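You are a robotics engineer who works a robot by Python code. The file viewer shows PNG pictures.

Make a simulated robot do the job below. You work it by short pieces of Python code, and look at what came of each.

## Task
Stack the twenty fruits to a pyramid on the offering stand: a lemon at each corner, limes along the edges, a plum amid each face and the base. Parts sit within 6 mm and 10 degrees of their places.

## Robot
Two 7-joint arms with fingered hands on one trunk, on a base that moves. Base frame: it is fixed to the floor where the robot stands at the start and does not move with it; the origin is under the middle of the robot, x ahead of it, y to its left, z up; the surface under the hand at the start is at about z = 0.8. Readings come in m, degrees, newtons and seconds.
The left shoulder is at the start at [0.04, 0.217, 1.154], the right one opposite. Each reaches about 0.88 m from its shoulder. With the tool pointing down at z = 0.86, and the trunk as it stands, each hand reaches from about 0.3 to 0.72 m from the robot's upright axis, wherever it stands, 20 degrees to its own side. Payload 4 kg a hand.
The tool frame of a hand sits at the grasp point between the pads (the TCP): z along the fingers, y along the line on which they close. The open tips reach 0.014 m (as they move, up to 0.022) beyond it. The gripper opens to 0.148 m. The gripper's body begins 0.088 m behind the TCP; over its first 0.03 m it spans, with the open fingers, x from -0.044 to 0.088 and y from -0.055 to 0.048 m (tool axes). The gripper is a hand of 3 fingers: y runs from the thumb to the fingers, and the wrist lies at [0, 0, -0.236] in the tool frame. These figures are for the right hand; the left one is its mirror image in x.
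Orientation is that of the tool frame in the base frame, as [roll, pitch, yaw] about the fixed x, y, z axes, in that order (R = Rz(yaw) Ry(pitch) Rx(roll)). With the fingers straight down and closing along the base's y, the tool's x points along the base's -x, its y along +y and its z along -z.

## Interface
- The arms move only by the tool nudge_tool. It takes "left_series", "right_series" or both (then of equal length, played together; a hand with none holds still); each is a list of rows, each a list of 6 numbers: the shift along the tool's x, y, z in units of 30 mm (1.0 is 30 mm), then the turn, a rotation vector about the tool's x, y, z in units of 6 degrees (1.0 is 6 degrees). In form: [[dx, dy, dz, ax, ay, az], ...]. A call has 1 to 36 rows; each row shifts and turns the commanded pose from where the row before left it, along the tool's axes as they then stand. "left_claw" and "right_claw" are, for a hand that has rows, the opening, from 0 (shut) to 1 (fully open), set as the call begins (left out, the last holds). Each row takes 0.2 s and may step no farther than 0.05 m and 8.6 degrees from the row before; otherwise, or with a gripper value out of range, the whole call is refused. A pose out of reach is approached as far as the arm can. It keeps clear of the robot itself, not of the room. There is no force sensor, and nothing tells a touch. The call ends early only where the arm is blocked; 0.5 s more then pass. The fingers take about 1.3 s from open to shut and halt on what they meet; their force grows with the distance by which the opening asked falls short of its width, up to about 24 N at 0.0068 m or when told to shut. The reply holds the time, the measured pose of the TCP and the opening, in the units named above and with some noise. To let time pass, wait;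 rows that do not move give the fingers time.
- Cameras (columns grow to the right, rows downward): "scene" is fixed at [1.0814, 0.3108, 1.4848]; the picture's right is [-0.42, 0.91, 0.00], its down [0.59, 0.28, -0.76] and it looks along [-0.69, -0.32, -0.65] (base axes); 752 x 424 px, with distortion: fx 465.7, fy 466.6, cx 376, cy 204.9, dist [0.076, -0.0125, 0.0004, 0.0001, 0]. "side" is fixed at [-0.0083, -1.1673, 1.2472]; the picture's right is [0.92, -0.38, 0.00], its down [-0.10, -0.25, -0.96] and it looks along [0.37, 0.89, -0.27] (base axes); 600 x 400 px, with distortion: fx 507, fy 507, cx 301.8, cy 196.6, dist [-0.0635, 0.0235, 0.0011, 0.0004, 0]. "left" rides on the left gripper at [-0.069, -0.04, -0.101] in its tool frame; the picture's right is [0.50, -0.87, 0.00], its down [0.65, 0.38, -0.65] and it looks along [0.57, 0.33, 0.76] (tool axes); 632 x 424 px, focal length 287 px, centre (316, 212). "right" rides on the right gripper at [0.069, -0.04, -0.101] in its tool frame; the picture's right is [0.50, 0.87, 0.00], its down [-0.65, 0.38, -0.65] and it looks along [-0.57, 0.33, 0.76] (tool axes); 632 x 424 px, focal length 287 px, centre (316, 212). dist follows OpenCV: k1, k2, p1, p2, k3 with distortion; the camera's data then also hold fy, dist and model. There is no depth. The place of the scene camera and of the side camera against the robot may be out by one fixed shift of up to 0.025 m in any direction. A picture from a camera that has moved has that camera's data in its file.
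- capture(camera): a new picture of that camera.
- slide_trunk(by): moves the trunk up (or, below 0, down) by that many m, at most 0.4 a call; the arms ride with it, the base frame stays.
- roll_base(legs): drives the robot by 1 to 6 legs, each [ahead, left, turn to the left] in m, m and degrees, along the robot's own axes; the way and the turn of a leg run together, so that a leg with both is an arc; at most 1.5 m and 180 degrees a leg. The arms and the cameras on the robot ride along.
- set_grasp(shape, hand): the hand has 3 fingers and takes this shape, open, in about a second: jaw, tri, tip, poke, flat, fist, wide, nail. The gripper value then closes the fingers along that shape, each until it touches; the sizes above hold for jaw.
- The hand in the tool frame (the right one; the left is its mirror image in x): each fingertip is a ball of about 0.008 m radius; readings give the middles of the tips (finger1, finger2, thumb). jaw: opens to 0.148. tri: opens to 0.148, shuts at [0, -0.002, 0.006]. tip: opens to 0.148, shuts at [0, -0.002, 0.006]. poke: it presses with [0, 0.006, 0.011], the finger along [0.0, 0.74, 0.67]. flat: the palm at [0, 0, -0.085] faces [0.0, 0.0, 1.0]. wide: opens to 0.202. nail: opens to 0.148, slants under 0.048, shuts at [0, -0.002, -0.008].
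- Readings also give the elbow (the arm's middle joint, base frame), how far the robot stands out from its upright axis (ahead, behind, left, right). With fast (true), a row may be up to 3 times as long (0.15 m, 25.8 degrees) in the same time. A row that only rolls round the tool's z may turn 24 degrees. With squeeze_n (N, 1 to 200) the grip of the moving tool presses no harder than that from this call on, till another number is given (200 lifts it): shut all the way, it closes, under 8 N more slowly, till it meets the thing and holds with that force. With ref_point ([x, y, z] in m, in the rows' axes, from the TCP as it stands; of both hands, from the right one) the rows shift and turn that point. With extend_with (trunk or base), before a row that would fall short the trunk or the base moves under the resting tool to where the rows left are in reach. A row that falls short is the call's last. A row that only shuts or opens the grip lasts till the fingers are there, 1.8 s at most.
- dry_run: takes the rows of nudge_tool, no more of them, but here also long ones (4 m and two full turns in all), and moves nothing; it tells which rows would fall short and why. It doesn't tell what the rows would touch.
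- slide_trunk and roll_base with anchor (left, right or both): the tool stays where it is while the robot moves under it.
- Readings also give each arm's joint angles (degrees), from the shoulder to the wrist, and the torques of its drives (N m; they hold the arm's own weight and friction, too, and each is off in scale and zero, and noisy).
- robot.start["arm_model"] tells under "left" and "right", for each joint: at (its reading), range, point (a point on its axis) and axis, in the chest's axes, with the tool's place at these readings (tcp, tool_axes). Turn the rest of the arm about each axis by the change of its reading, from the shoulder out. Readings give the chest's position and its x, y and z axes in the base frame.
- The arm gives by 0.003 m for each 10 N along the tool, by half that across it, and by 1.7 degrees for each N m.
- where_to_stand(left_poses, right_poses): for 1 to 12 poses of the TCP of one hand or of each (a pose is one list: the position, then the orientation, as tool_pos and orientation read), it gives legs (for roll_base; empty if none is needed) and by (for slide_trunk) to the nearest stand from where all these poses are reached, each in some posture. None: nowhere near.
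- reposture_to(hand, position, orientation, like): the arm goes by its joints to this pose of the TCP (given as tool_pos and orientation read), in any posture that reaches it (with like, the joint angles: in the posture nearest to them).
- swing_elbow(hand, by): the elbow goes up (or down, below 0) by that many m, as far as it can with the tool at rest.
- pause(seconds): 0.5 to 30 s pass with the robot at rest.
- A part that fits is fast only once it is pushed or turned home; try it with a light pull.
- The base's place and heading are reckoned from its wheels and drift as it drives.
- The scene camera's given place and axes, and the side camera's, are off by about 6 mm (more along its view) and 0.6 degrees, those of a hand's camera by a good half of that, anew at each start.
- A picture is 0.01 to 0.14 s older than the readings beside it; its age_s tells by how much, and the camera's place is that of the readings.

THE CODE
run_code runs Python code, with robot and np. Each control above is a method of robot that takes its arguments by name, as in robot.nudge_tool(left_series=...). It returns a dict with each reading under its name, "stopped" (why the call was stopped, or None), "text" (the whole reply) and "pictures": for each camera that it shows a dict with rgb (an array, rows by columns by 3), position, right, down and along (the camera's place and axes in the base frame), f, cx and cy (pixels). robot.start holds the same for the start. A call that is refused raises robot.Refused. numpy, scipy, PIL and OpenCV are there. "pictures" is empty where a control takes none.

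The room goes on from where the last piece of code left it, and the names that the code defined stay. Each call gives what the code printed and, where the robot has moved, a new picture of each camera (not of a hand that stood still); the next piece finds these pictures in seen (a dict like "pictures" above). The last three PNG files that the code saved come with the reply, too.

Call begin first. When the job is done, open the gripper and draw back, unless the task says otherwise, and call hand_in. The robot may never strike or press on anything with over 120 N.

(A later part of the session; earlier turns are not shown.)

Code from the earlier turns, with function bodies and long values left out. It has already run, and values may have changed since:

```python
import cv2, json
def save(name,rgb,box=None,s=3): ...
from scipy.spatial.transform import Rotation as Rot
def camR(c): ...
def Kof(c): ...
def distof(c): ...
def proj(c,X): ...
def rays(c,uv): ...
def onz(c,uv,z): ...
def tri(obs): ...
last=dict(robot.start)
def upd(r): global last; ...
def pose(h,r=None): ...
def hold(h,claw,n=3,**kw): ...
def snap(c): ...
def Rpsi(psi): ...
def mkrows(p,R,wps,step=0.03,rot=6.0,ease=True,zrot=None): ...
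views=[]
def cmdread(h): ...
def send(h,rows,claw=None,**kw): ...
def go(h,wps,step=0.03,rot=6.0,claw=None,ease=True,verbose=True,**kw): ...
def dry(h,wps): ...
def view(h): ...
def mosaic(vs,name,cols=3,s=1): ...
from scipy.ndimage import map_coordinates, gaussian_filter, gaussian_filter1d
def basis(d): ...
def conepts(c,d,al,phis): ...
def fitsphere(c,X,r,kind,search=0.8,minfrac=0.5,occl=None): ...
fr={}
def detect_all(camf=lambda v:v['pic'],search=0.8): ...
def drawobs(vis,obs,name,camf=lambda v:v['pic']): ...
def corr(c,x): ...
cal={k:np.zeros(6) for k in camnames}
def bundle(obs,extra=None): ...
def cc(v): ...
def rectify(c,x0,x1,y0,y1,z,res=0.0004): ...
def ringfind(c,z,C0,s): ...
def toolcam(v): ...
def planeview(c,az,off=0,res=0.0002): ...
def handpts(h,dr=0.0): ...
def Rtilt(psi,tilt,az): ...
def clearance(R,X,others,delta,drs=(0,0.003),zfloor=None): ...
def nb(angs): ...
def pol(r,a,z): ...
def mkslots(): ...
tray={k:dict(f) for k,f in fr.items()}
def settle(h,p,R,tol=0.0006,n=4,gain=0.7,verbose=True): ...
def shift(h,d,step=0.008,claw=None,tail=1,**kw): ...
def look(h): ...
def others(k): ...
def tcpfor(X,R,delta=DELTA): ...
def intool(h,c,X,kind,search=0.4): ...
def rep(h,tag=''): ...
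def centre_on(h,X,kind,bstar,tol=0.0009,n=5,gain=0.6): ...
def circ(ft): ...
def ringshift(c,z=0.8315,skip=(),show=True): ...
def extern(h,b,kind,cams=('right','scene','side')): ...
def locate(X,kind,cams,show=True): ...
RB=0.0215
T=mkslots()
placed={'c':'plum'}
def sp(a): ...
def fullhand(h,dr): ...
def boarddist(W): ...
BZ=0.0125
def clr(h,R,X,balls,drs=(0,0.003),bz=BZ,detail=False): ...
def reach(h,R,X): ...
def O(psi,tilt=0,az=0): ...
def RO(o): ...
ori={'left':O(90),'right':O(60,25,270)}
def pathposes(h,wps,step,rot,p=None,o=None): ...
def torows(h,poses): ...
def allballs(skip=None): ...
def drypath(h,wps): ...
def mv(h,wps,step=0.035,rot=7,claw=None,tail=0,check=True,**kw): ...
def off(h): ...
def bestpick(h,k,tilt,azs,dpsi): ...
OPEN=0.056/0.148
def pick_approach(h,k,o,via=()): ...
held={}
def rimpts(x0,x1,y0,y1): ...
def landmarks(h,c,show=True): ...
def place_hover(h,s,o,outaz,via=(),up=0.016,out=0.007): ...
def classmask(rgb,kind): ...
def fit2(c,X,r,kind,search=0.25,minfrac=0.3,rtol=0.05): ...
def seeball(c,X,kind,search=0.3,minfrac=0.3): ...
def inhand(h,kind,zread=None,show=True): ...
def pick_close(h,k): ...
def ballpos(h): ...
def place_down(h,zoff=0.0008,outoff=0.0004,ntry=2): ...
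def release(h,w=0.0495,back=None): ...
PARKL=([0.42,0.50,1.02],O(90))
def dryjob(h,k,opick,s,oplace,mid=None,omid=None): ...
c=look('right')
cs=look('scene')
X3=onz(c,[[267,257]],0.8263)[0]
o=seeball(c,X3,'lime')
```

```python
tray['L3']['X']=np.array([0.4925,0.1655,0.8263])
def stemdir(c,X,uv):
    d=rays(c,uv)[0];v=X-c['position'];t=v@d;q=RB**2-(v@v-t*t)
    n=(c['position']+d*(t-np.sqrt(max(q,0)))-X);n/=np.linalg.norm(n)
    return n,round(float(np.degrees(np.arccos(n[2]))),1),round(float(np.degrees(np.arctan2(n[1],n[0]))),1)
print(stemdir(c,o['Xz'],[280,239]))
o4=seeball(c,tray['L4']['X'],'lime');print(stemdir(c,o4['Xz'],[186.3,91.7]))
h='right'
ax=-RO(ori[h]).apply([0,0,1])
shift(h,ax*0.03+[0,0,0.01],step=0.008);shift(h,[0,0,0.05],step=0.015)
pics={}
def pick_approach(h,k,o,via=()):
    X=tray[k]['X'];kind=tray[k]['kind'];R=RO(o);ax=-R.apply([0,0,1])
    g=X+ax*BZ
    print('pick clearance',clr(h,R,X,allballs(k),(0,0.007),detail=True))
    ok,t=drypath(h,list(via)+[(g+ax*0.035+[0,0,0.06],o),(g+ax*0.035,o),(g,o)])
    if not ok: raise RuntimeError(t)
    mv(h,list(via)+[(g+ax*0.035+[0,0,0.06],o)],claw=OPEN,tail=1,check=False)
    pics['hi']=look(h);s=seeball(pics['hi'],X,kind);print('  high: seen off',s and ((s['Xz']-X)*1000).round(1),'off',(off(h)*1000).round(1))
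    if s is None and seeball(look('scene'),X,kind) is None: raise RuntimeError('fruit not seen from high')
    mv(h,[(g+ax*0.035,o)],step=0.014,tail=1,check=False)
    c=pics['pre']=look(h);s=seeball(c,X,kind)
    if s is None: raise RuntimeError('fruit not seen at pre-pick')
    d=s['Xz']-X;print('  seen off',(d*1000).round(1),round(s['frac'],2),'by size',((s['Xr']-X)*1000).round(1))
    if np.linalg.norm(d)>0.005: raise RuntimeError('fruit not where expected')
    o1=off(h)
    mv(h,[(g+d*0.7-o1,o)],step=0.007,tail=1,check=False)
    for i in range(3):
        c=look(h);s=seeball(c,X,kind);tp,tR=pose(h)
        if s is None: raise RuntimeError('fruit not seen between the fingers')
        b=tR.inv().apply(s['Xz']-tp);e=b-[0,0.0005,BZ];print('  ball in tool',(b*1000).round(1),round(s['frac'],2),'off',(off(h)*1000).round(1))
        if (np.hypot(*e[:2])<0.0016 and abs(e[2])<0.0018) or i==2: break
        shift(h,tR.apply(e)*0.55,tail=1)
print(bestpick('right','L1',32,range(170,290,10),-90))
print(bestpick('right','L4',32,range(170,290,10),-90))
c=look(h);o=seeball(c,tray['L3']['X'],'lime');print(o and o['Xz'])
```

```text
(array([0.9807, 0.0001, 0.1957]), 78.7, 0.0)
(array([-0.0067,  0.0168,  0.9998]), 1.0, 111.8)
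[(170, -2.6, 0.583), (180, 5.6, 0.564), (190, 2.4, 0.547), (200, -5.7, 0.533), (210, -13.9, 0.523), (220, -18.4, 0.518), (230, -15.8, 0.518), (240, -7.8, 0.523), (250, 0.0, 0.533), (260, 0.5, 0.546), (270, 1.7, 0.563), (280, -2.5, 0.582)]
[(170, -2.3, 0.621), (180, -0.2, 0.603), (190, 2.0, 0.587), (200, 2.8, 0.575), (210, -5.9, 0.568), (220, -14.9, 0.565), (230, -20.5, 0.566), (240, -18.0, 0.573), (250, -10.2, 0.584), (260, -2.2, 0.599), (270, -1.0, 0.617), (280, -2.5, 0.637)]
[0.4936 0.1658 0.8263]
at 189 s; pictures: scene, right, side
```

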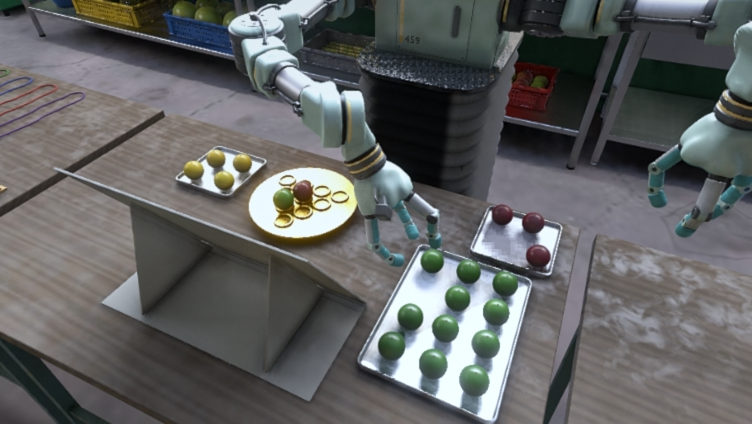

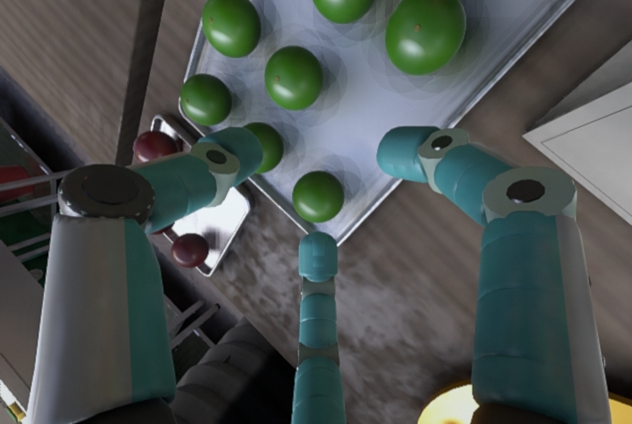

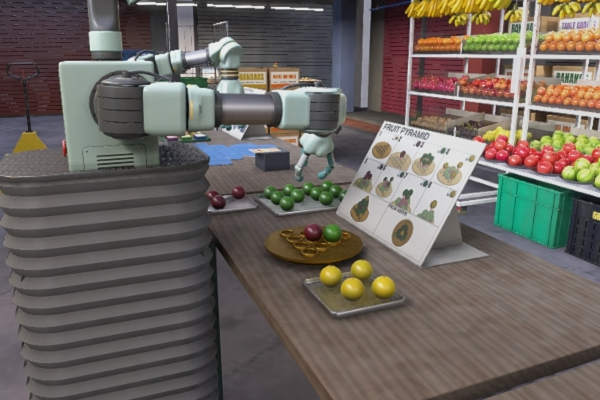

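```python
pick_approach('right','L1',O(92,32,182),via=[([0.50,0.18,0.97],O(130,30,220))])
print(last['right_joint angles'],last['right_elbow'])
mosaic([{'pic':pics['hi']},{'pic':pics['pre']}],'a.png',2)
```

```text
pick clearance [  7.1   7.6   7.7 171.4]
  high: seen off [-2.2  1.3  0. ] off [-5.1 -1.1 -0.9]
  seen off [-1.6  2.   0. ] 0.88 by size [-1.8  1.8  0.5]
  ball in tool [ 2.6  1.7 11.9] 0.8 off [-2.6  1.1 -1.9]
  ball in tool [ 2.5 -1.  14.7] 0.79 off [-4.3  2.4 -1. ]
  ball in tool [-0.9  1.  12.3] 0.82 off [-3.4  0.5 -1.3]
[80.5, -22.8, -102.3, 73.4, -159.5, 100.9, 69.2] [0.3597, -0.0468, 1.0965]
at 198 s; pictures: scene, right, side, a.png
```

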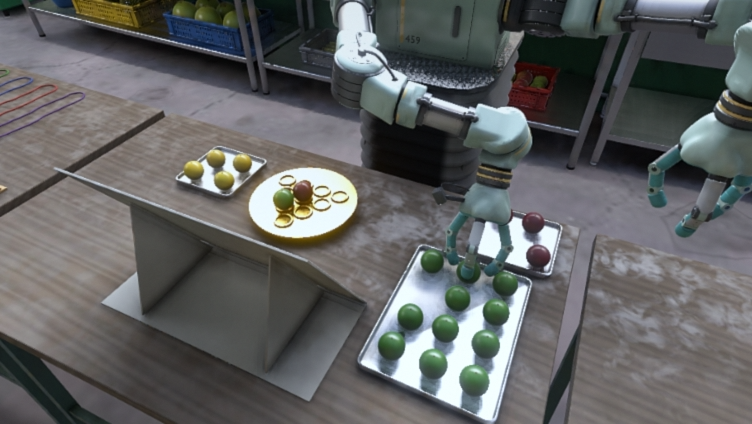

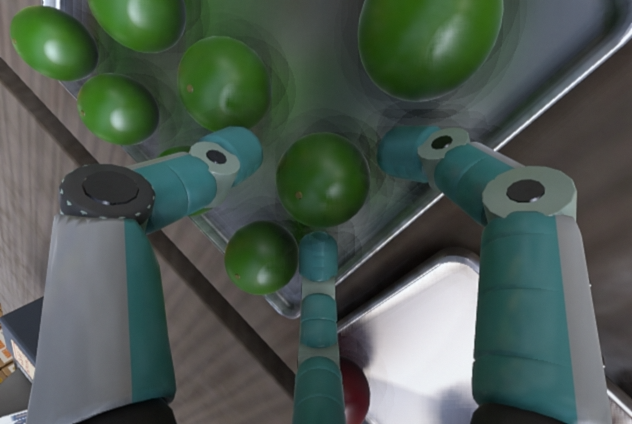

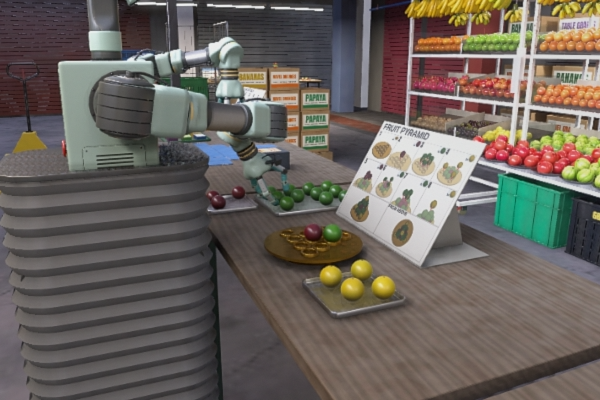

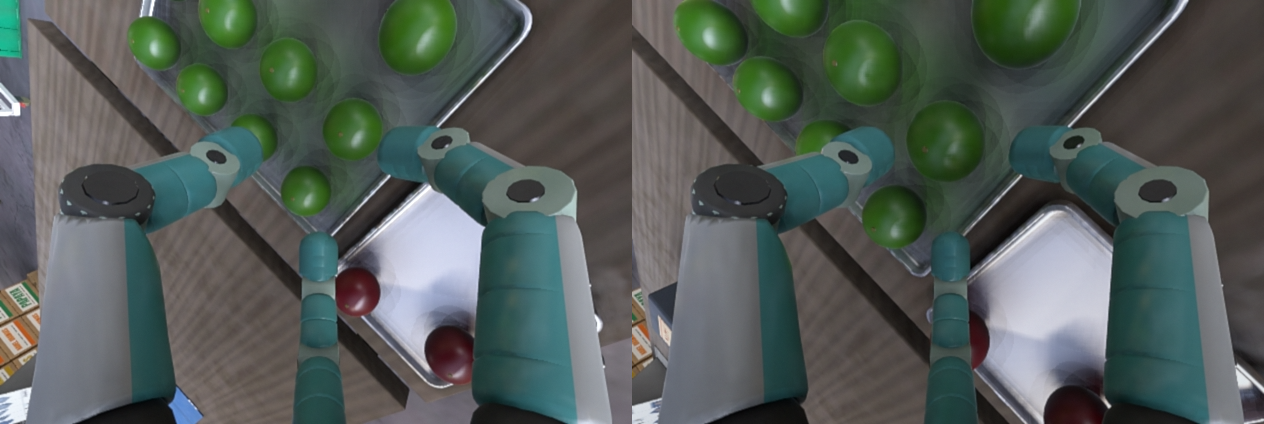

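```python
pick_close('right','L1')
place_hover('right','a270',O(150,32,240),240,via=[([0.48,0.08,0.97],O(115,32,205))])
print(last['right_joint angles'],last['right_elbow'])
extern('right',held['right']['b'],'lime',('scene','side'))
```

```text
held by size [-1.6  1.3 12.8] by axis [-0.4  0.6 10.8] 0.71 uv [321.7 182. ] tips c [-0.   1.2] w 0.0379
  held by size [ 0.3  3.  13. ] by axis [ 1.7  2.1 10.7] 0.7 uv [321.6 181.5] tips c [0.8 0.7] w 0.0379
  by readings at grasp [ 0.3 -0.2 13.3] use [0.0006 0.0028 0.0125]
place clearance [  4.2   3.2   9.9 154.6]
  held by size [ 3.1 -0.4 11.7] by axis [ 1.   1.  15.4] 0.74 uv [321.3 180.6] tips c [0.8 0.7] w 0.0379
   lm a330 0.86 at z [3.1 0.  0. ] by size [ 3.1 -2.1  3.5]
  lm [0.0031 0.     0.    ] rings None
 t 209.3 pos [ 0.4296 -0.1971  0.8734] meas-cmd [-0.4  1.9 -0.5] rot [-0.  -0.1  0.1] w 0.0379
[87.1, 65.3, -103.8, 127.9, -118.3, 53.5, -9.2] [0.2202, -0.5358, 1.1418]
  ball by readings [ 0.4323 -0.1937  0.8613]
   scene 0.44 ray offset mm [-0.3  2.3 -1.5]
   side 0.69 ray offset mm [0.2 0.4 1.3]
   tri [ 0.4338 -0.1901  0.8614]
at 209 s; pictures: scene, right, side
```

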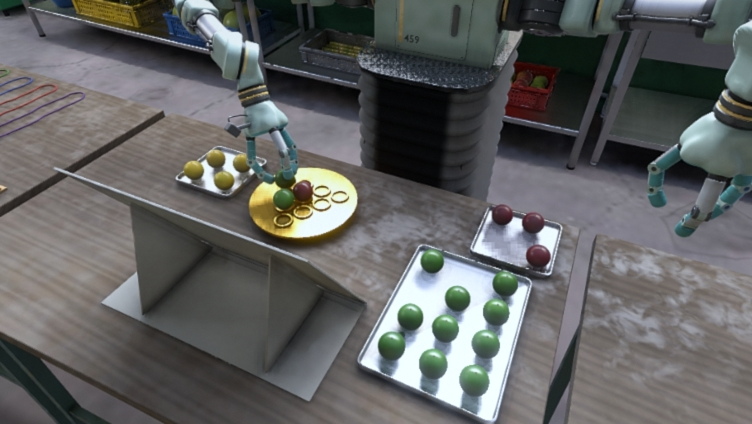

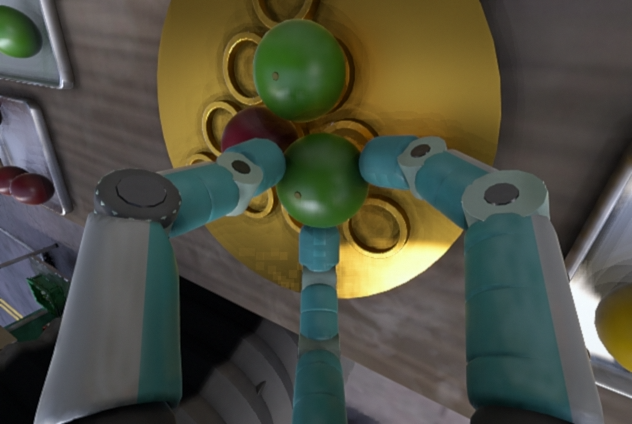

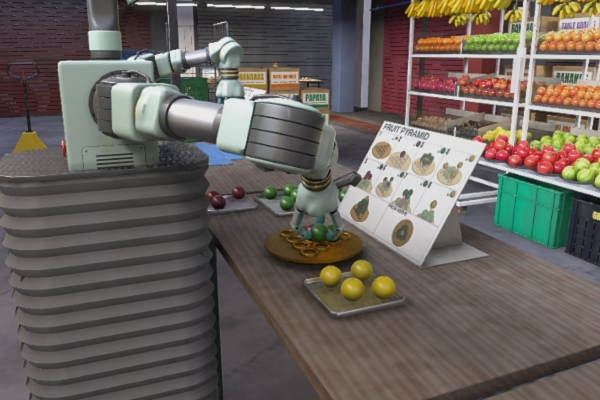

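```python
mount={}
for hh in ('left','right'):
    vs=[v for v in views if v['cam']==hh]
    ps=np.array([v['tR'].inv().apply(v['pic']['position']-v['tp']) for v in vs]);Rs=Rot.concatenate([v['tR'].inv()*Rot.from_matrix(camR(v['pic']).T) for v in vs])
    mount[hh]=(np.median(ps,0),Rs.mean());print(hh,mount[hh][0],ps.std(0)*1000,np.degrees((Rs*Rs.mean().inv()).magnitude()).max())
def look(h):
    p,rr=snap(h)
    if h in mount:
        tR=Rot.from_matrix(camR(p).T)*mount[h][1].inv();tp=p['position']-tR.apply(mount[h][0])
        last[h+'_tool_pos']=tp;last[h+'_orientation']=tR.as_euler('xyz',degrees=True)
    return corr(p,cal[h])
h='right'
for i in range(2):
    b,c=inhand(h,'lime',0.0135);rep(h);print(b,landmarks(h,c),ringshift(c,0.830))
    upd(robot.pause(seconds=0.5));rep(h)
held[h]['b']=b
extern('right',b,'lime',('scene','side'))
```

```text
left [-0.0684 -0.0402 -0.1   ] [0.9911 0.5127 0.9716] 0.24532470810616314
right [ 0.0673 -0.0399 -0.1   ] [1.0816 0.3607 0.5835] 0.2753791986678677
  held by size [ 0.1  0.9 11.4] by axis [ 0.7  0.6 10.3] 0.7 uv [321.4 180.6] tips c [0.8 0.7] w 0.0379
 t 209.3 pos [ 0.4328 -0.1975  0.8737] meas-cmd [ 2.8  1.5 -0.2] rot [-0.  -0.1  0.1] w 0.0379
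   lm a330 0.88 at z [3.1 0.  0. ] by size [ 3.1 -2.1  3.6]
  rings {}
[-0.0001  0.0011  0.0117] [0.0031 0.     0.    ] None
 t 209.8 pos [ 0.4298 -0.1971  0.8731] meas-cmd [-0.2  1.9 -0.8] rot [-0.  -0.1  0.1] w 0.0379
  held by size [-0.1  0.8 11.4] by axis [ 0.7  0.3 10.1] 0.74 uv [320.8 180.7] tips c [0.9 0.6] w 0.0379
 t 209.8 pos [ 0.433  -0.1975  0.8734] meas-cmd [ 3.   1.5 -0.5] rot [-0.  -0.1  0.1] w 0.0379
   lm a330 0.9 at z [3.1 0.  0. ] by size [ 3.1 -2.1  3.5]
  rings {}
[-0.0002  0.0009  0.0117] [0.0031 0.     0.    ] None
 t 210.3 pos [ 0.4298 -0.197   0.8732] meas-cmd [-0.2  2.  -0.7] rot [-0.  -0.1  0.1] w 0.0379
  ball by readings [ 0.4323 -0.1922  0.8628]
   scene 0.48 ray offset mm [ 0.7  1.8 -2.2]
   side 0.68 ray offset mm [ 0.6 -0.4 -0.5]
   tri [ 0.434  -0.1898  0.8614]
at 210 s; pictures: scene, side
```

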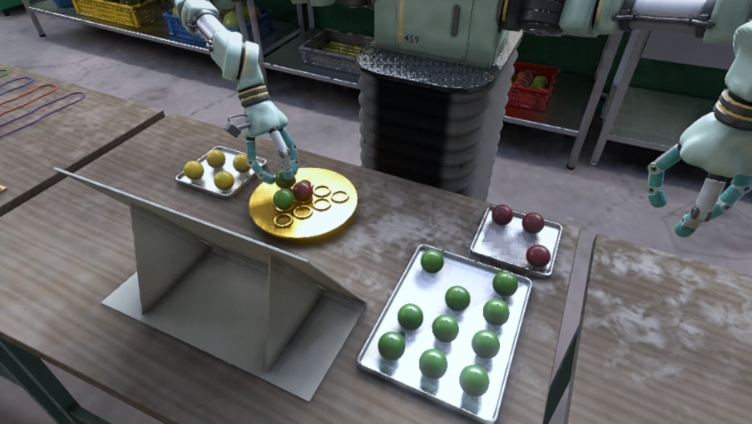

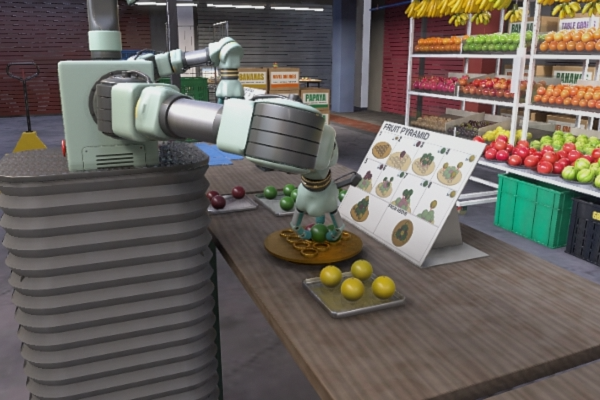

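```python
import copy
def frompose(p,h,tp,tR):
    p=dict(p);p['position']=tp+tR.apply(mount[h][0]);p['right'],p['down'],p['along']=(tR*mount[h][1]).as_matrix().T;return p
cal_old=copy.deepcopy(cal);fr_old=copy.deepcopy(fr)
obs2=[]
for vi,v in enumerate(views):
    c=cc(v)
    for k,f in fr.items():
        if np.linalg.norm(f['X']-c['position'])>0.5 and v['cam'] in mount: continue
        o=fit2(c,f['X'],RB,f['kind'],0.15,0.55,0.06)
        if o: o.update(vi=vi,k=k);obs2.append(o)
print(len(obs2))
for v in views:
    if v['cam'] in mount:
        v['raw']=v.get('raw',v['pic']);v['pic']=frompose(v['raw'],v['cam'],v['tp'],v['tR'])
bundle(obs2)
```

```text
150
1 left 6 [-0.4   0.24  0.17  0.01] 0.54
2 right 4 [0.07 0.31 0.19 0.03] 0.36
3 right 4 [-0.26  0.27  0.02  0.08] 0.42
4 right 1 [-0.76 -0.29 -0.66 -0.06] 1.05
6 right 2 [ 0.47  1.3   0.47 -0.17] 1.46
7 right 4 [ 0.14 -0.83 -0.13 -0.06] 0.85
8 right 4 [ 0.15 -0.2  -0.06 -0.27] 0.32
9 right 4 [-0.69 -0.04 -0.05 -0.01] 0.7
10 right 4 [0.51 0.06 0.03 0.07] 0.54
11 left 13 [ 0.15 -0.24 -0.05 -0.04] 0.4
12 left 5 [ 0.07  0.73  0.16 -0.02] 0.77
13 left 10 [0.08 0.36 0.18 0.03] 0.45
14 left 12 [ 0.26 -0.31 -0.1  -0.06] 0.48
15 left 12 [-0.93 -0.43  0.02  0.08] 1.09
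16 left 13 [-0.02  0.42 -0.02  0.06] 0.47
17 left 9 [-0.06 -0.04  0.04  0.25] 0.24
18 left 3 [ 0.37  0.17  0.22 -0.06] 0.48
19 left 4 [-0.12  0.04  0.04  0.03] 0.37
20 left 2 [ 0.37 -1.02 -0.95  0.02] 1.45
21 left 2 [-0.26 -0.06 -0.16  0.16] 0.62
22 scene 18 [ 0.02 -0.04 -0.   -0.17] 0.23
23 side 14 [ 0.   -0.03 -0.   -0.12] 0.19
left [ 2.3  4.2 -2.9] [-0.2   0.13  0.26]
right [-2.  -0.5  2.2] [ 0.16 -0.16  0.27]
scene [12.4 -7.8 13.7] [ 0.92 -0.06 -0.11]
side [-7.4 13.1  4.7] [-0.64 -0.17  0.36]
Y0 [ 0.4583 -0.4259  0.828 ] 42.75
Y1 [ 0.4016 -0.41    0.8275] 42.73
Y2 [ 0.3895 -0.3437  0.8274] 42.86
Y3 [ 0.4598 -0.3397  0.8278] 42.65
P0 [0.3103 0.252  0.8288] 42.32
P1 [0.3084 0.3135 0.8283] 42.03
P2 [0.3788 0.2739 0.8293] 42.09
P3 [0.396  0.3389 0.8288] 42.07
L0 [0.4879 0.1673 0.8298] 42.36
L1 [0.4884 0.233  0.83  ] 42.4
L2 [0.4887 0.2985 0.8297] 42.37
L3 [0.5538 0.1671 0.8302] 42.5
L4 [0.554  0.2327 0.8303] 42.36
L5 [0.5543 0.2983 0.8304] 42.18
L6 [0.623  0.1733 0.8307] 42.14
L7 [0.6195 0.2324 0.8308] 42.2
L8 [0.62   0.298  0.8305] 42.13
L9 [0.6859 0.1666 0.8306] 42.02
L10 [0.6863 0.2349 0.8304] 42.13
L11 [0.6854 0.2979 0.831 ] 42.07
at 210 s; pictures: none, as the robot has not moved
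```

```python
cal_new=copy.deepcopy(cal)
cal.update(copy.deepcopy(cal_old));fr.update(copy.deepcopy(fr_old))
for vi,v in enumerate(views):
    if 'raw' in v:
        p=v['raw'];v['pic']=p;sg=-1 if v['cam']=='left' else 1
        tR=Rot.from_matrix(camR(p).T)*mount[v['cam']][1].inv()
        print(vi,v['cam'],v['tp'],round(v['tR'].as_euler('xyz',degrees=True)[2]),'diff base',((p['position']-v['tp']-v['tR'].apply([sg*0.069,-0.04,-0.101]))*1000).round(1),'tool',(v['tR'].inv().apply(p['position']-v['tp'])*1000).round(1),np.degrees((tR*v['tR'].inv()).as_rotvec()).round(2))
p,rr=snap('right');print(rr['text'],rr['taken'])
print(last['right_tool_pos'],pose('right')[1].inv().apply(p['position']-pose('right')[0]))
```

```text
0 right [ 0.4299 -0.1366  1.0999] 180 diff base [ 0.7  0.  -0.5] tool [  68.3  -40.  -100.5] [-0.   -0.04  0.07]
1 left [0.4995 0.3428 1.0417] -180 diff base [-1.7  0.4 -1.4] tool [-67.3 -39.6 -99.6] [-0.01  0.2  -0.14]
2 right [ 0.3572 -0.251   1.0515] 180 diff base [ 2.1  0.8 -1. ] tool [  66.9  -39.2 -100. ] [ 0.09 -0.01  0.1 ]
3 right [ 0.3575 -0.2512  1.0514] 180 diff base [ 2.1  0.9 -0.9] tool [  66.9  -39.1 -100.1] [ 0.01 -0.01  0.11]
4 right [ 0.4003 -0.1992  0.9793] -179 diff base [-0.1 -0.  -1.7] tool [ 69.1 -40.  -99.3] [-0.05 -0.2  -0.17]
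5 right [ 0.4208 -0.1994  0.9997] -120 diff base [ 0.8  1.3 -0.2] tool [  67.5  -40.1 -100.8] [-0.13  0.07 -0.16]
6 right [ 0.4215 -0.2409  0.9999] -50 diff base [-1.1  1.5 -0.4] tool [  67.1  -40.1 -100.6] [0.04 0.   0.07]
7 right [ 0.4006 -0.22    0.9999] 126 diff base [-0.7  1.1  0.1] tool [  70.3  -39.9 -101.1] [ 0.23  0.1  -0.11]
8 right [ 0.4013 -0.3991  0.9791] 150 diff base [ 1.  -0.2 -1. ] tool [  68.1  -39.7 -100. ] [-0.01 -0.03 -0.05]
9 right [ 0.4002 -0.4182  0.9998] -130 diff base [ 1.3  1.6 -1.4] tool [ 67.  -40.  -99.6] [ 0.06 -0.05 -0.  ]
10 right [ 0.3807 -0.5021  1.0187] -130 diff base [ 0.8  2.1 -1.7] tool [ 66.9 -39.3 -99.3] [-0.05 -0.06  0.13]
11 left [0.579  0.2205 1.0004] -180 diff base [ 0.7 -0.1 -2.5] tool [-69.7 -40.1 -98.5] [ 0.09  0.06 -0.02]
12 left [0.4179 0.2504 1.0005] -180 diff base [-1.8  0.  -1.7] tool [-67.2 -40.  -99.3] [ 0.05  0.1  -0.07]
13 left [0.5518 0.279  1.0015] 120 diff base [-0.9  0.9 -0.9] tool [ -67.7  -40.4 -100.1] [ 0.01 -0.1   0.02]
14 left [0.5185 0.2696 1.0229] -80 diff base [ 1.1  1.6 -2.3] tool [-70.4 -41.4 -98.7] [-0.01 -0.02  0.1 ]
15 left [0.499  0.2507 1.0226] 0 diff base [ 0.3  0.5 -2.4] tool [-68.7 -40.5 -98.6] [0.1  0.02 0.03]
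16 left [0.3319 0.3006 1.001 ] 0 diff base [-0.9 -0.2 -0.7] tool [ -69.9  -39.8 -100.3] [0.07 0.01 0.04]
17 left [0.4189 0.0492 1.0634] 30 diff base [ 0.7  1.1 -0.6] tool [ -67.9  -40.6 -100.4] [0.11 0.06 0.06]
18 left [ 0.3992 -0.1088  1.0018] 0 diff base [ 1.2  0.8 -1.1] tool [-67.8 -40.8 -99.9] [-0.04  0.06  0.04]
19 left [ 0.4501 -0.0992  0.9808] -80 diff base [-0.1 -0.5  1.1] tool [ -68.5  -39.8 -102.1] [ 0.01  0.09 -0.04]
20 left [ 0.4791 -0.1594  1.0016] -170 diff base [-0.6 -0.1 -0.4] tool [ -68.4  -40.  -100.6] [-0.13 -0.04 -0.  ]
21 left [ 0.4    -0.1488  0.9819] 60 diff base [-0.5  0.9 -0.8] tool [ -68.4  -40.9 -100.2] [-0.23  0.03 -0.02]
taken 
[0.4298, -0.197, 0.8732] [ 0.0703 -0.0411 -0.0996]
at 210 s; pictures: none, as the robot has not moved
```

```python
def look(h):
    p,rr=snap(h);c=corr(p,cal[h])
    if h in mount:
        c['tR']=Rot.from_matrix(camR(p).T)*mount[h][1].inv();c['tp']=p['position']-c['tR'].apply(mount[h][0])
    return c
def inhand(h,kind,zread=None,show=True):
    c=look(h);tp,tR=c['tp'],c['tR']
    o=seeball(c,tp+tR.apply([0,0.0007,0.012]),kind,0.2,0.25)
    if o is None: print('  NO BALL IN HAND SEEN; width',last[h+'_gripper_width']); return None,c
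    b=tR.inv().apply(o['Xr']-tp)
    cxy,rad=circ(last[h+'_fingertips']);p0=tR.inv().apply(c['position']-tp);d=tR.inv().apply(o['d'])
    t=((cxy-p0[:2])@d[:2])/(d[:2]@d[:2]);b2=p0+t*d
    z=np.mean([b[2],b2[2]]+([zread] if zread is not None else []));b3=p0+d*(z-p0[2])/d[2]
    if show: print('  held by size',(b*1000).round(1),'by axis',(b2*1000).round(1),round(o['frac'],2),'uv',o['uv'].round(1),'tips c',(cxy*1000).round(1),'w',last[h+'_gripper_width'])
    return b3,c
def measure(h,show=False):
    H=held[h];b,c=inhand(h,H['kind'],H['zread'],show=show)
    if b is None: raise RuntimeError('no ball in hand')
    H['b']=0.5*H['b']+0.5*b;lm=landmarks(h,c,show)
    tp,tR=pose(h);Xr=tp+tR.apply(H['b']);Xc=c['tp']+c['tR'].apply(H['b'])
    X=(Xr+Xc)/2
    if lm is not None: X[:2]=0.75*(Xc-lm)[:2]+0.25*X[:2]
    s=T[H['s']];print('  rel. to seat: use',((X-s)*1000).round(1),'reading',((Xr-s)*1000).round(1),'cam',((Xc-s)*1000).round(1),'lm',None if lm is None else (lm*1000).round(1),'b',(b*1000).round(1),'off',(off(h)*1000).round(1))
    pics['m']=c
    return X-s
def place_down(h,zoff=0.001,outoff=0.0004,ntry=2):
    H=held[h];e=measure(h);want=H['u']*outoff+[0,0,zoff]
    shift(h,want-e,step=0.004,tail=1)
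    for i in range(ntry+1):
        e=measure(h)
        if (np.hypot(*e[:2])<0.0016 and e[2]<0.0028) or i==ntry: break
        d=(want-e)*0.55;d[2]=min(0,d[2]);shift(h,d,tail=1)
def pick_approach(h,k,o,via=()):
    X=tray[k]['X'];kind=tray[k]['kind'];R=RO(o);ax=-R.apply([0,0,1])
    g=X+ax*BZ
    print('pick clearance',clr(h,R,X,allballs(k),(0,0.007),detail=True))
    ok,t=drypath(h,list(via)+[(g+ax*0.035+[0,0,0.06],o),(g+ax*0.035,o),(g,o)])
    if not ok: raise RuntimeError(t)
    mv(h,list(via)+[(g+ax*0.035+[0,0,0.06],o)],claw=OPEN,tail=1,check=False)
    pics['hi']=look(h);s=seeball(pics['hi'],X,kind);print('  high: seen off',s and ((s['Xz']-X)*1000).round(1),'off',(off(h)*1000).round(1))
    if s is None and seeball(look('scene'),X,kind) is None: raise RuntimeError('fruit not seen from high')
    mv(h,[(g+ax*0.035,o)],step=0.014,tail=1,check=False)
    c=pics['pre']=look(h);s=seeball(c,X,kind)
    if s is None: raise RuntimeError('fruit not seen at pre-pick')
    d=s['Xz']-X;print('  seen off',(d*1000).round(1),round(s['frac'],2),'by size',((s['Xr']-X)*1000).round(1))
    if np.linalg.norm(d)>0.006: raise RuntimeError('fruit not where expected')
    want=np.array([0,0.0007,BZ])
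    shift(h,s['Xz']-c['tR'].apply(want)-c['tp'],step=0.007,tail=1)
    for i in range(3):
        c=look(h);s=seeball(c,X,kind);tp,tR=c['tp'],c['tR']
        if s is None: raise RuntimeError('fruit not seen between the fingers')
        b=tR.inv().apply(s['Xz']-tp);e=b-want;print('  ball in tool',(b*1000).round(1),round(s['frac'],2),'off',(off(h)*1000).round(1))
        tray[k]['zread']=b[2]
        if (np.hypot(*e[:2])<0.0016 and abs(e[2])<0.0018) or i==2: break
        shift(h,tR.apply(e)*0.55,tail=1)
def pick_close(h,k):
    kind=tray[k]['kind'];zr=tray[k]['zread']
    hold(h,0,5,squeeze_n=5)
    b0,_=inhand(h,kind,zr,show=False)
    shift(h,[0,0,0.03],step=0.008,tail=0);shift(h,[0,0,0.05],step=0.02,tail=0)
    b,_=inhand(h,kind,zr+0.0005);print('  use',b)
    if not 0.033<last[h+'_gripper_width']<0.046 or b is None: raise RuntimeError('nothing held?')
    tray.pop(k);held[h]=dict(kind=kind,b=b,k=k,zread=zr+0.0005)
def place_hover(h,s,o,outaz,via=(),up=0.016,out=0.007):
    R=RO(o);b=held[h]['b'];g=T[s]-R.apply(b)
    u=np.array([np.cos(np.radians(outaz)),np.sin(np.radians(outaz)),0]) if outaz is not None else np.zeros(3)
    ztop=max(T[j][2] for j in placed)
    hi=g+u*out*3+[0,0,max(0.06,ztop+0.075-T[s][2])]
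    print('place clearance',clr(h,R,T[s],allballs(),detail=True))
    ok,t=drypath(h,list(via)+[(hi,o),(g,o)])
    if not ok: raise RuntimeError(t)
    mv(h,list(via)+[(hi,o)],check=False,tail=1)
    o1=off(h)
    mv(h,[(g+u*out+[0,0,up]-o1,o)],step=0.012,tail=1,check=False)
    held[h].update(s=s,u=u,o=o,out=out,up=up)
    measure(h,True)
place_down('right')
save('a.png',pics['m']['rgb'],(140,0,490,300),2.5)
save('b.png',look('scene')['rgb'],(230,110,380,250),5)
```

```text
rel. to seat: use [-5.6 -2.6 17.3] reading [-5.9 -2.2 17.2] cam [-2.9 -2.6 17.5] lm [3.1 0.1 0. ] b [-0.5  1.  12. ] off [-0.2  2.  -0.7]
  rel. to seat: use [-0.3 -2.1  2.8] reading [-1.3 -1.1  2.1] cam [ 0.2 -2.7  3.4] lm [ 0.4 -0.5  0. ] b [-0.7  1.  11.9] off [-0.8  0.8  0.6]
  rel. to seat: use [-0.7 -1.7  2.4] reading [-1.6 -0.6  1.7] cam [-0.  -2.3  3. ] lm [ 0.6 -0.5  0. ] b [-0.8  0.9 11.8] off [-1.   0.2  1.2]
  rel. to seat: use [-0.8 -0.5  1.3] reading [-1.7  0.   1.3] cam [ 0.2 -2.   1.2] lm [ 1.  -1.6  0. ] b [-0.7  0.9 11.5] off [-1.4  0.2  1.3]
at 213 s; pictures: scene, right, side, a.png, b.png
```

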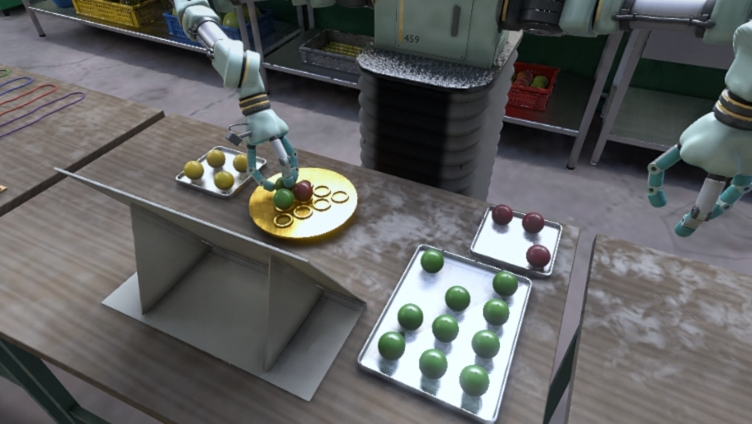

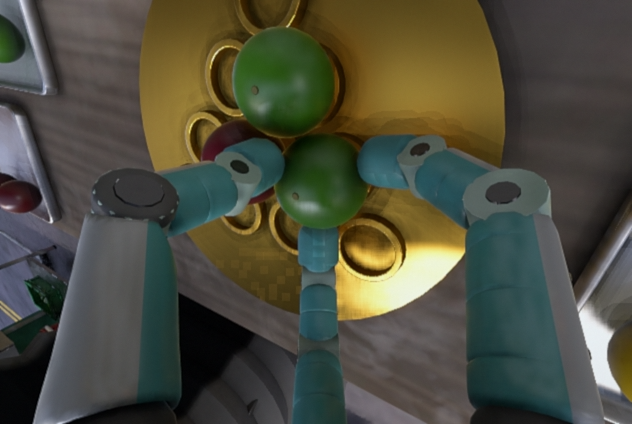

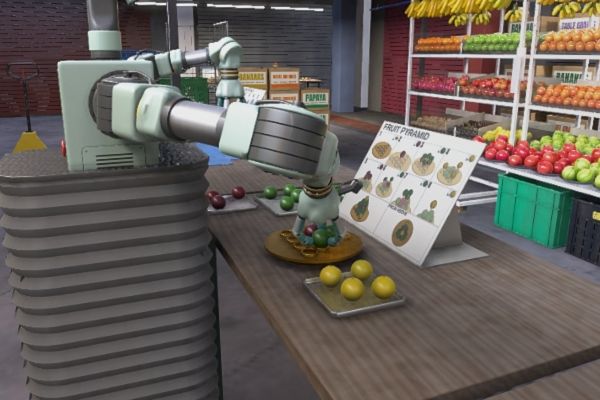

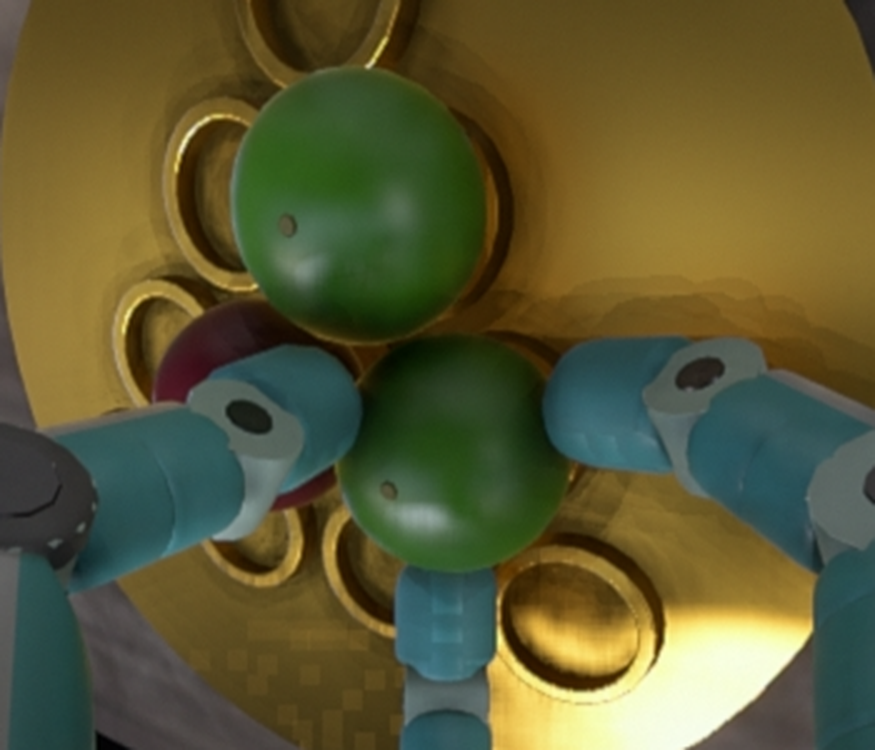

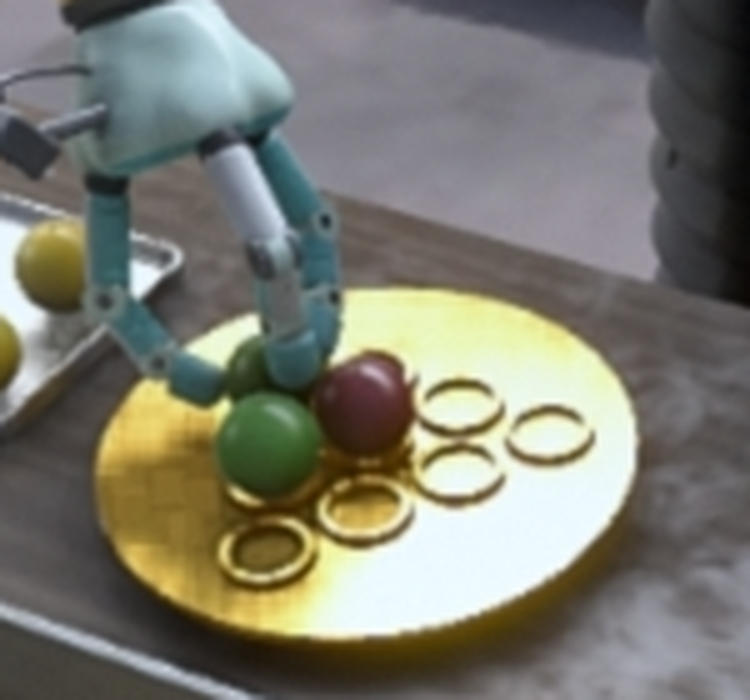

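```python
def stem(c,X,kind,maxang=38):
    xs=np.arange(-0.7,0.7,0.012);gx,gy=np.meshgrid(xs,xs,indexing='ij');rr=gx**2+gy**2
    n=np.stack([gx,gy,np.sqrt(np.clip(1-rr,0,1))],-1);P=X+RB*n
    p=proj(c,P.reshape(-1,3));ycc=cv2.cvtColor(c['rgb'],cv2.COLOR_RGB2YCrCb).astype(np.float32)
    ch={'lime':ycc[...,1],'plum':-ycc[...,1]-0.5*ycc[...,2],'lemon':-ycc[...,0]+ycc[...,2]}[kind]
    im=map_coordinates(ch,[p[:,1],p[:,0]],order=1,mode='nearest').reshape(gx.shape)
    dog=gaussian_filter(im,3.5)-gaussian_filter(im,8)
    v=c['position']-P;v/=np.linalg.norm(v,axis=-1,keepdims=True)
    dog[(rr>np.sin(np.radians(maxang))**2)|((v*n).sum(-1)<0.35)]=-99
    i=np.unravel_index(dog.argmax(),dog.shape);m=n[i]
    return round(float(np.degrees(np.arccos(m[2]))),1),round(float(np.degrees(np.arctan2(m[1],m[0])))),round(float(dog[i]),1)
def survey(c,only=None):
    for j,kind in placed.items():
        if only and j not in only: continue
        o=seeball(c,T[j],kind,0.25,0.35)
        if o: print('   ',j,round(o['frac'],2),'off',((o['Xz']-T[j])*1000).round(1)[:2],'size z',round((o['Xr']-T[j])[2]*1000,1),'stem',stem(c,o['Xz'],kind))
def release(h,w=0.0495,back=None):
    H=held[h];s=H['s']
    hold(h,w/0.148,4)
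    R=RO(H['o']);ax=-R.apply([0,0,1]);u=ax+[0,0,0.4] if back is None else np.array(back,float);u/=np.linalg.norm(u)
    placed[s]=H['kind']
    shift(h,u*0.04,step=0.007,tail=0)
    pics['r']=look(h);survey(pics['r'])
    shift(h,u*0.015+[0,0,0.03],step=0.02,tail=0);held.pop(h)
release('right')
survey(look('right'))
```

```text
a330 0.91 off [1.8 1. ] size z 4.4 stem (4.3, -148, 8.2)
    a270 0.89 off [0.6 1.3] size z 3.3 stem (3.4, 132, 6.5)
    c 0.59 off [-0.   0.7] size z 1.2 stem (1.9, 14, 8.7)
    a330 0.89 off [ 1.4 -0.5] size z 4.9 stem (4.7, -141, 9.0)
    a270 0.8 off [-0. -0.] size z 3.6 stem (2.4, 131, 6.9)
at 218 s; pictures: scene, right, side
```

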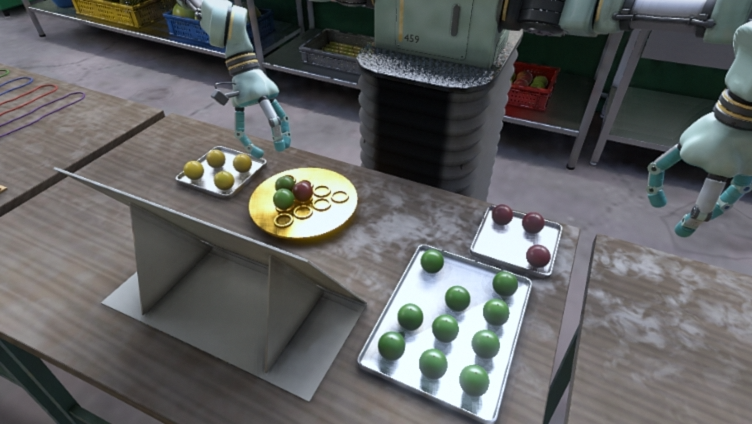

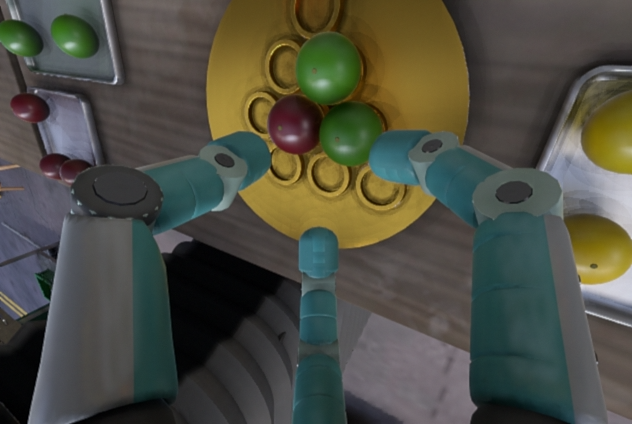

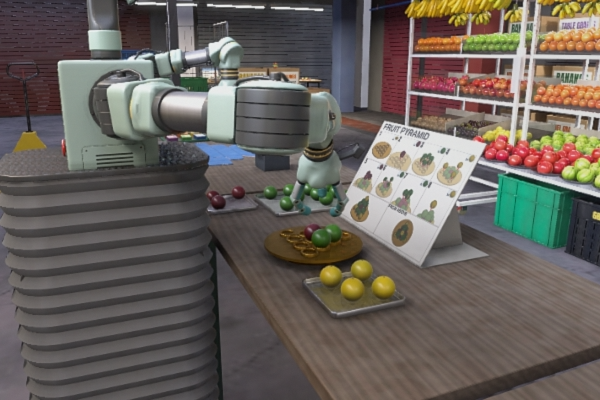

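```python
OBS=([0.44,-0.40,0.97],O(60,25,270))
mv('right',[([0.42,-0.30,1.0],O(120,30,250)),OBS])
def pickopts(h,tilt,keys,azs,dpsi=-90,rmax=0.605):
    for k in keys:
        r=[x for x in bestpick(h,k,tilt,azs,dpsi) if x[2]<rmax and x[1]>2]
        print(k,sorted(r,key=lambda x:-x[1])[:5])
pickopts('left',32,['L2','L5','L6','L7','L8','L9','L10','L11'],range(60,300,10))
```

```text
L2 [(190, 4.1, 0.345), (200, 2.5, 0.347)]
L5 [(90, 5.8, 0.57)]
L6 [(110, 3.1, 0.557), (230, 2.9, 0.532), (200, 2.5, 0.483), (220, 2.2, 0.513)]
L7 []
L8 []
L9 []
L10 []
L11 []
at 222 s; pictures: scene, right, side
```

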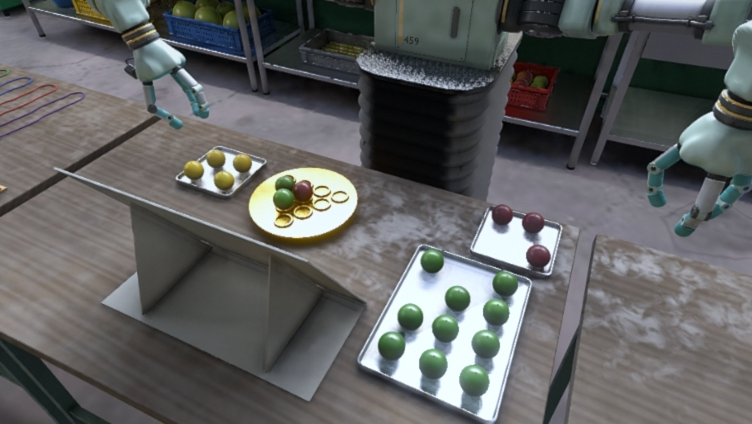

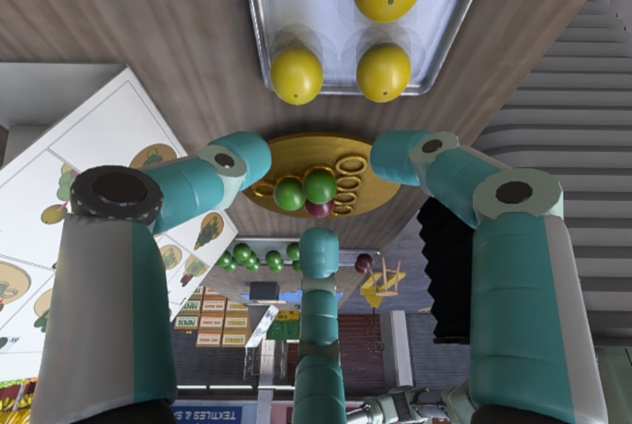

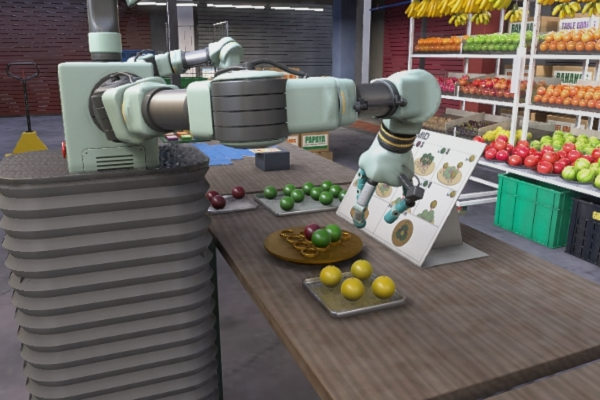

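```python
import itertools
def table(h,tilt,keys,azs,dpsi=-90,rmax=0.6):
    Tb={}
    for k in keys:
        X=tray[k]['X']
        for az in azs:
            R=RO(O(az+dpsi,tilt,az))
            if reach(h,R,X)>rmax: continue
            ax=-R.apply([0,0,1]);fx=min(clr(h,R,X+ax*s,[],(0,0.007)) for s in (0,0.015))
            d={}
            Hs=np.vstack([fullhand(h,0.0),fullhand(h,0.007)]);W=X+ax*BZ+R.apply(Hs[:,:3])
            for j,f in tray.items():
                if j!=k: d[j]=min((np.linalg.norm(W+ax*s-f['X'],axis=1)-Hs[:,3]-RB).min() for s in (0,0.02,0.04))
            Tb.setdefault(k,[]).append((az,fx,d))
    return Tb
limes=[k for k in tray if k[0]=='L']
TB={('left',32):table('left',32,limes,range(70,275,5)),('left',39):table('left',39,limes,range(70,275,5)),('left',0):table('left',0,limes,range(90,210,5)),('right',32):table('right',32,limes,range(200,290,5),rmax=0.59)}
from functools import lru_cache
jobs=[('left',32)]*3+[('left',39),('right',32),('right',32),('left',32),('left',0),('left',0),('left',32)]
def bestof(job,k,gone):
    return max([(min([fx]+[v for j,v in d.items() if j not in gone]),az) for az,fx,d in TB[job].get(k,[])] or [(-1,None)])
@lru_cache(None)
def dfs(gone):
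    i=len(gone)
    if i==len(jobs): return (1,())
    best=(-9,())
    for k in limes:
        if k in gone: continue
        m,az=bestof(jobs[i],k,gone)
        if m<0.001: continue
        r=dfs(gone|{k});v=min(m,r[0])+0.02*m
        if v>best[0]: best=(v,((k,az,round(float(m)*1000,1)),)+r[1])
    return best
print(dfs(frozenset()))
```

```text
(np.float64(0.0031872334368285068), (('L5', 90, 5.8), ('L8', 255, 4.9), ('L6', 230, 2.9), ('L10', 185, 3.4), ('L4', 250, 7.7), ('L3', 275, 5.1), ('L11', 240, 7.7), ('L2', 195, 14.6), ('L7', 205, 19.4), ('L9', 135, 7.5)))
at 222 s; pictures: none, as the robot has not moved
```

```python
hold('right',0.7,1)
pick_approach('left','L5',O(0,32,90),via=[([0.52,0.38,1.0],O(20,25,90))])
print(last['left_joint angles'],last['left_elbow'])
```

```text
pick clearance [  5.8   8.5   7.7 186.1]
  high: seen off [-0.9 -0.1  0. ] off [ 0.6 -0.4 -0.1]
  seen off [-0.7  0.   0. ] 0.8 by size [-0.5  0.1  0.4]
  ball in tool [ 0.5 -0.3 11.2] 0.68 off [ 0.5 -0.6 -0.9]
[79.0, 51.9, -93.2, 69.6, -83.1, 81.7, -105.4] [0.2825, 0.4841, 1.1045]
at 231 s; pictures: scene, right, left, side
```

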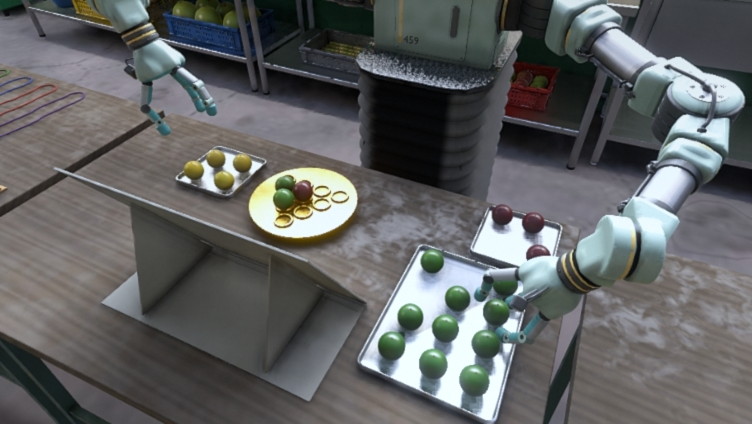

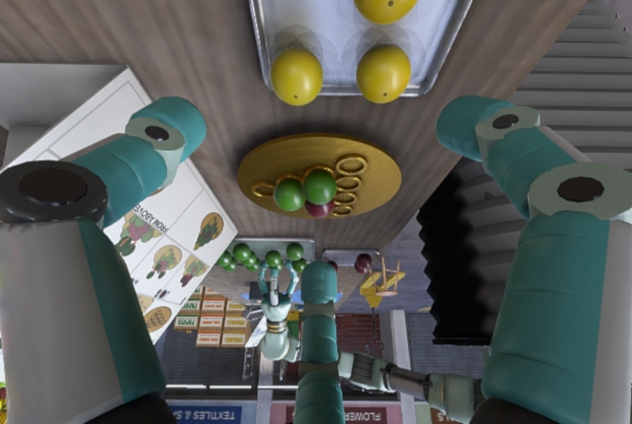

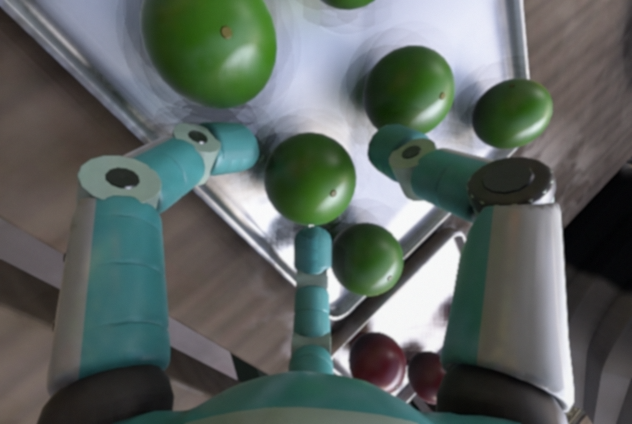

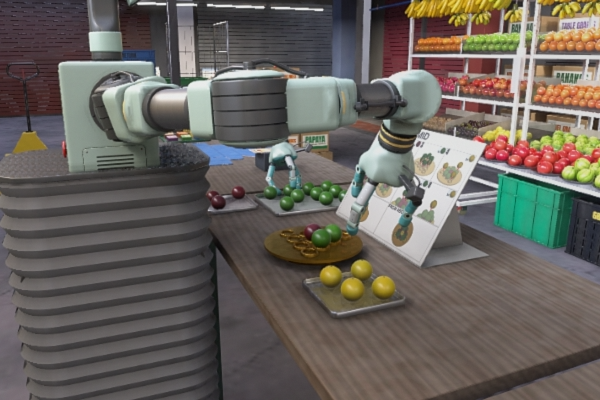

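```python
pick_close('left','L5')
place_hover('left','a210',O(90,32,180),180,via=[([0.48,0.10,0.96],O(40,32,130))])
print(last['left_joint angles'],last['left_elbow'])
```

```text
held by size [ 1.7 -2.2 10.6] by axis [ 1.7 -2.2 10.6] 0.77 uv [314.1 180.8] tips c [ 1.1 -1. ] w 0.0405
  use [ 0.0019 -0.002   0.011 ]
place clearance [  4.2   4.4   9.9 192.9]
  held by size [ 1.5 -2.6 10.8] by axis [ 2.2 -2.2 11.9] 0.66 uv [314.7 179.9] tips c [ 1.  -0.3] w 0.0404
   lm c 0.71 at z [1.6 0.4 0. ] by size [-1.1  2.1  4.8]
   lm a330 0.57 at z [ 2.2 -0.4  0. ] by size [-1.4  1.8  4.2]
  rel. to seat: use [-10.    1.8  14.6] reading [-6.8 -0.6 14.2] cam [-8.9  2.2 15.1] lm [1.8 0.1 0. ] b [ 1.9 -2.4 11.4] off [ 0.7 -0.7  0.7]
[91.5, -18.3, -107.4, 105.2, -156.1, 111.4, 91.4] [0.3798, 0.074, 1.1587]
at 243 s; pictures: scene, left, side
```

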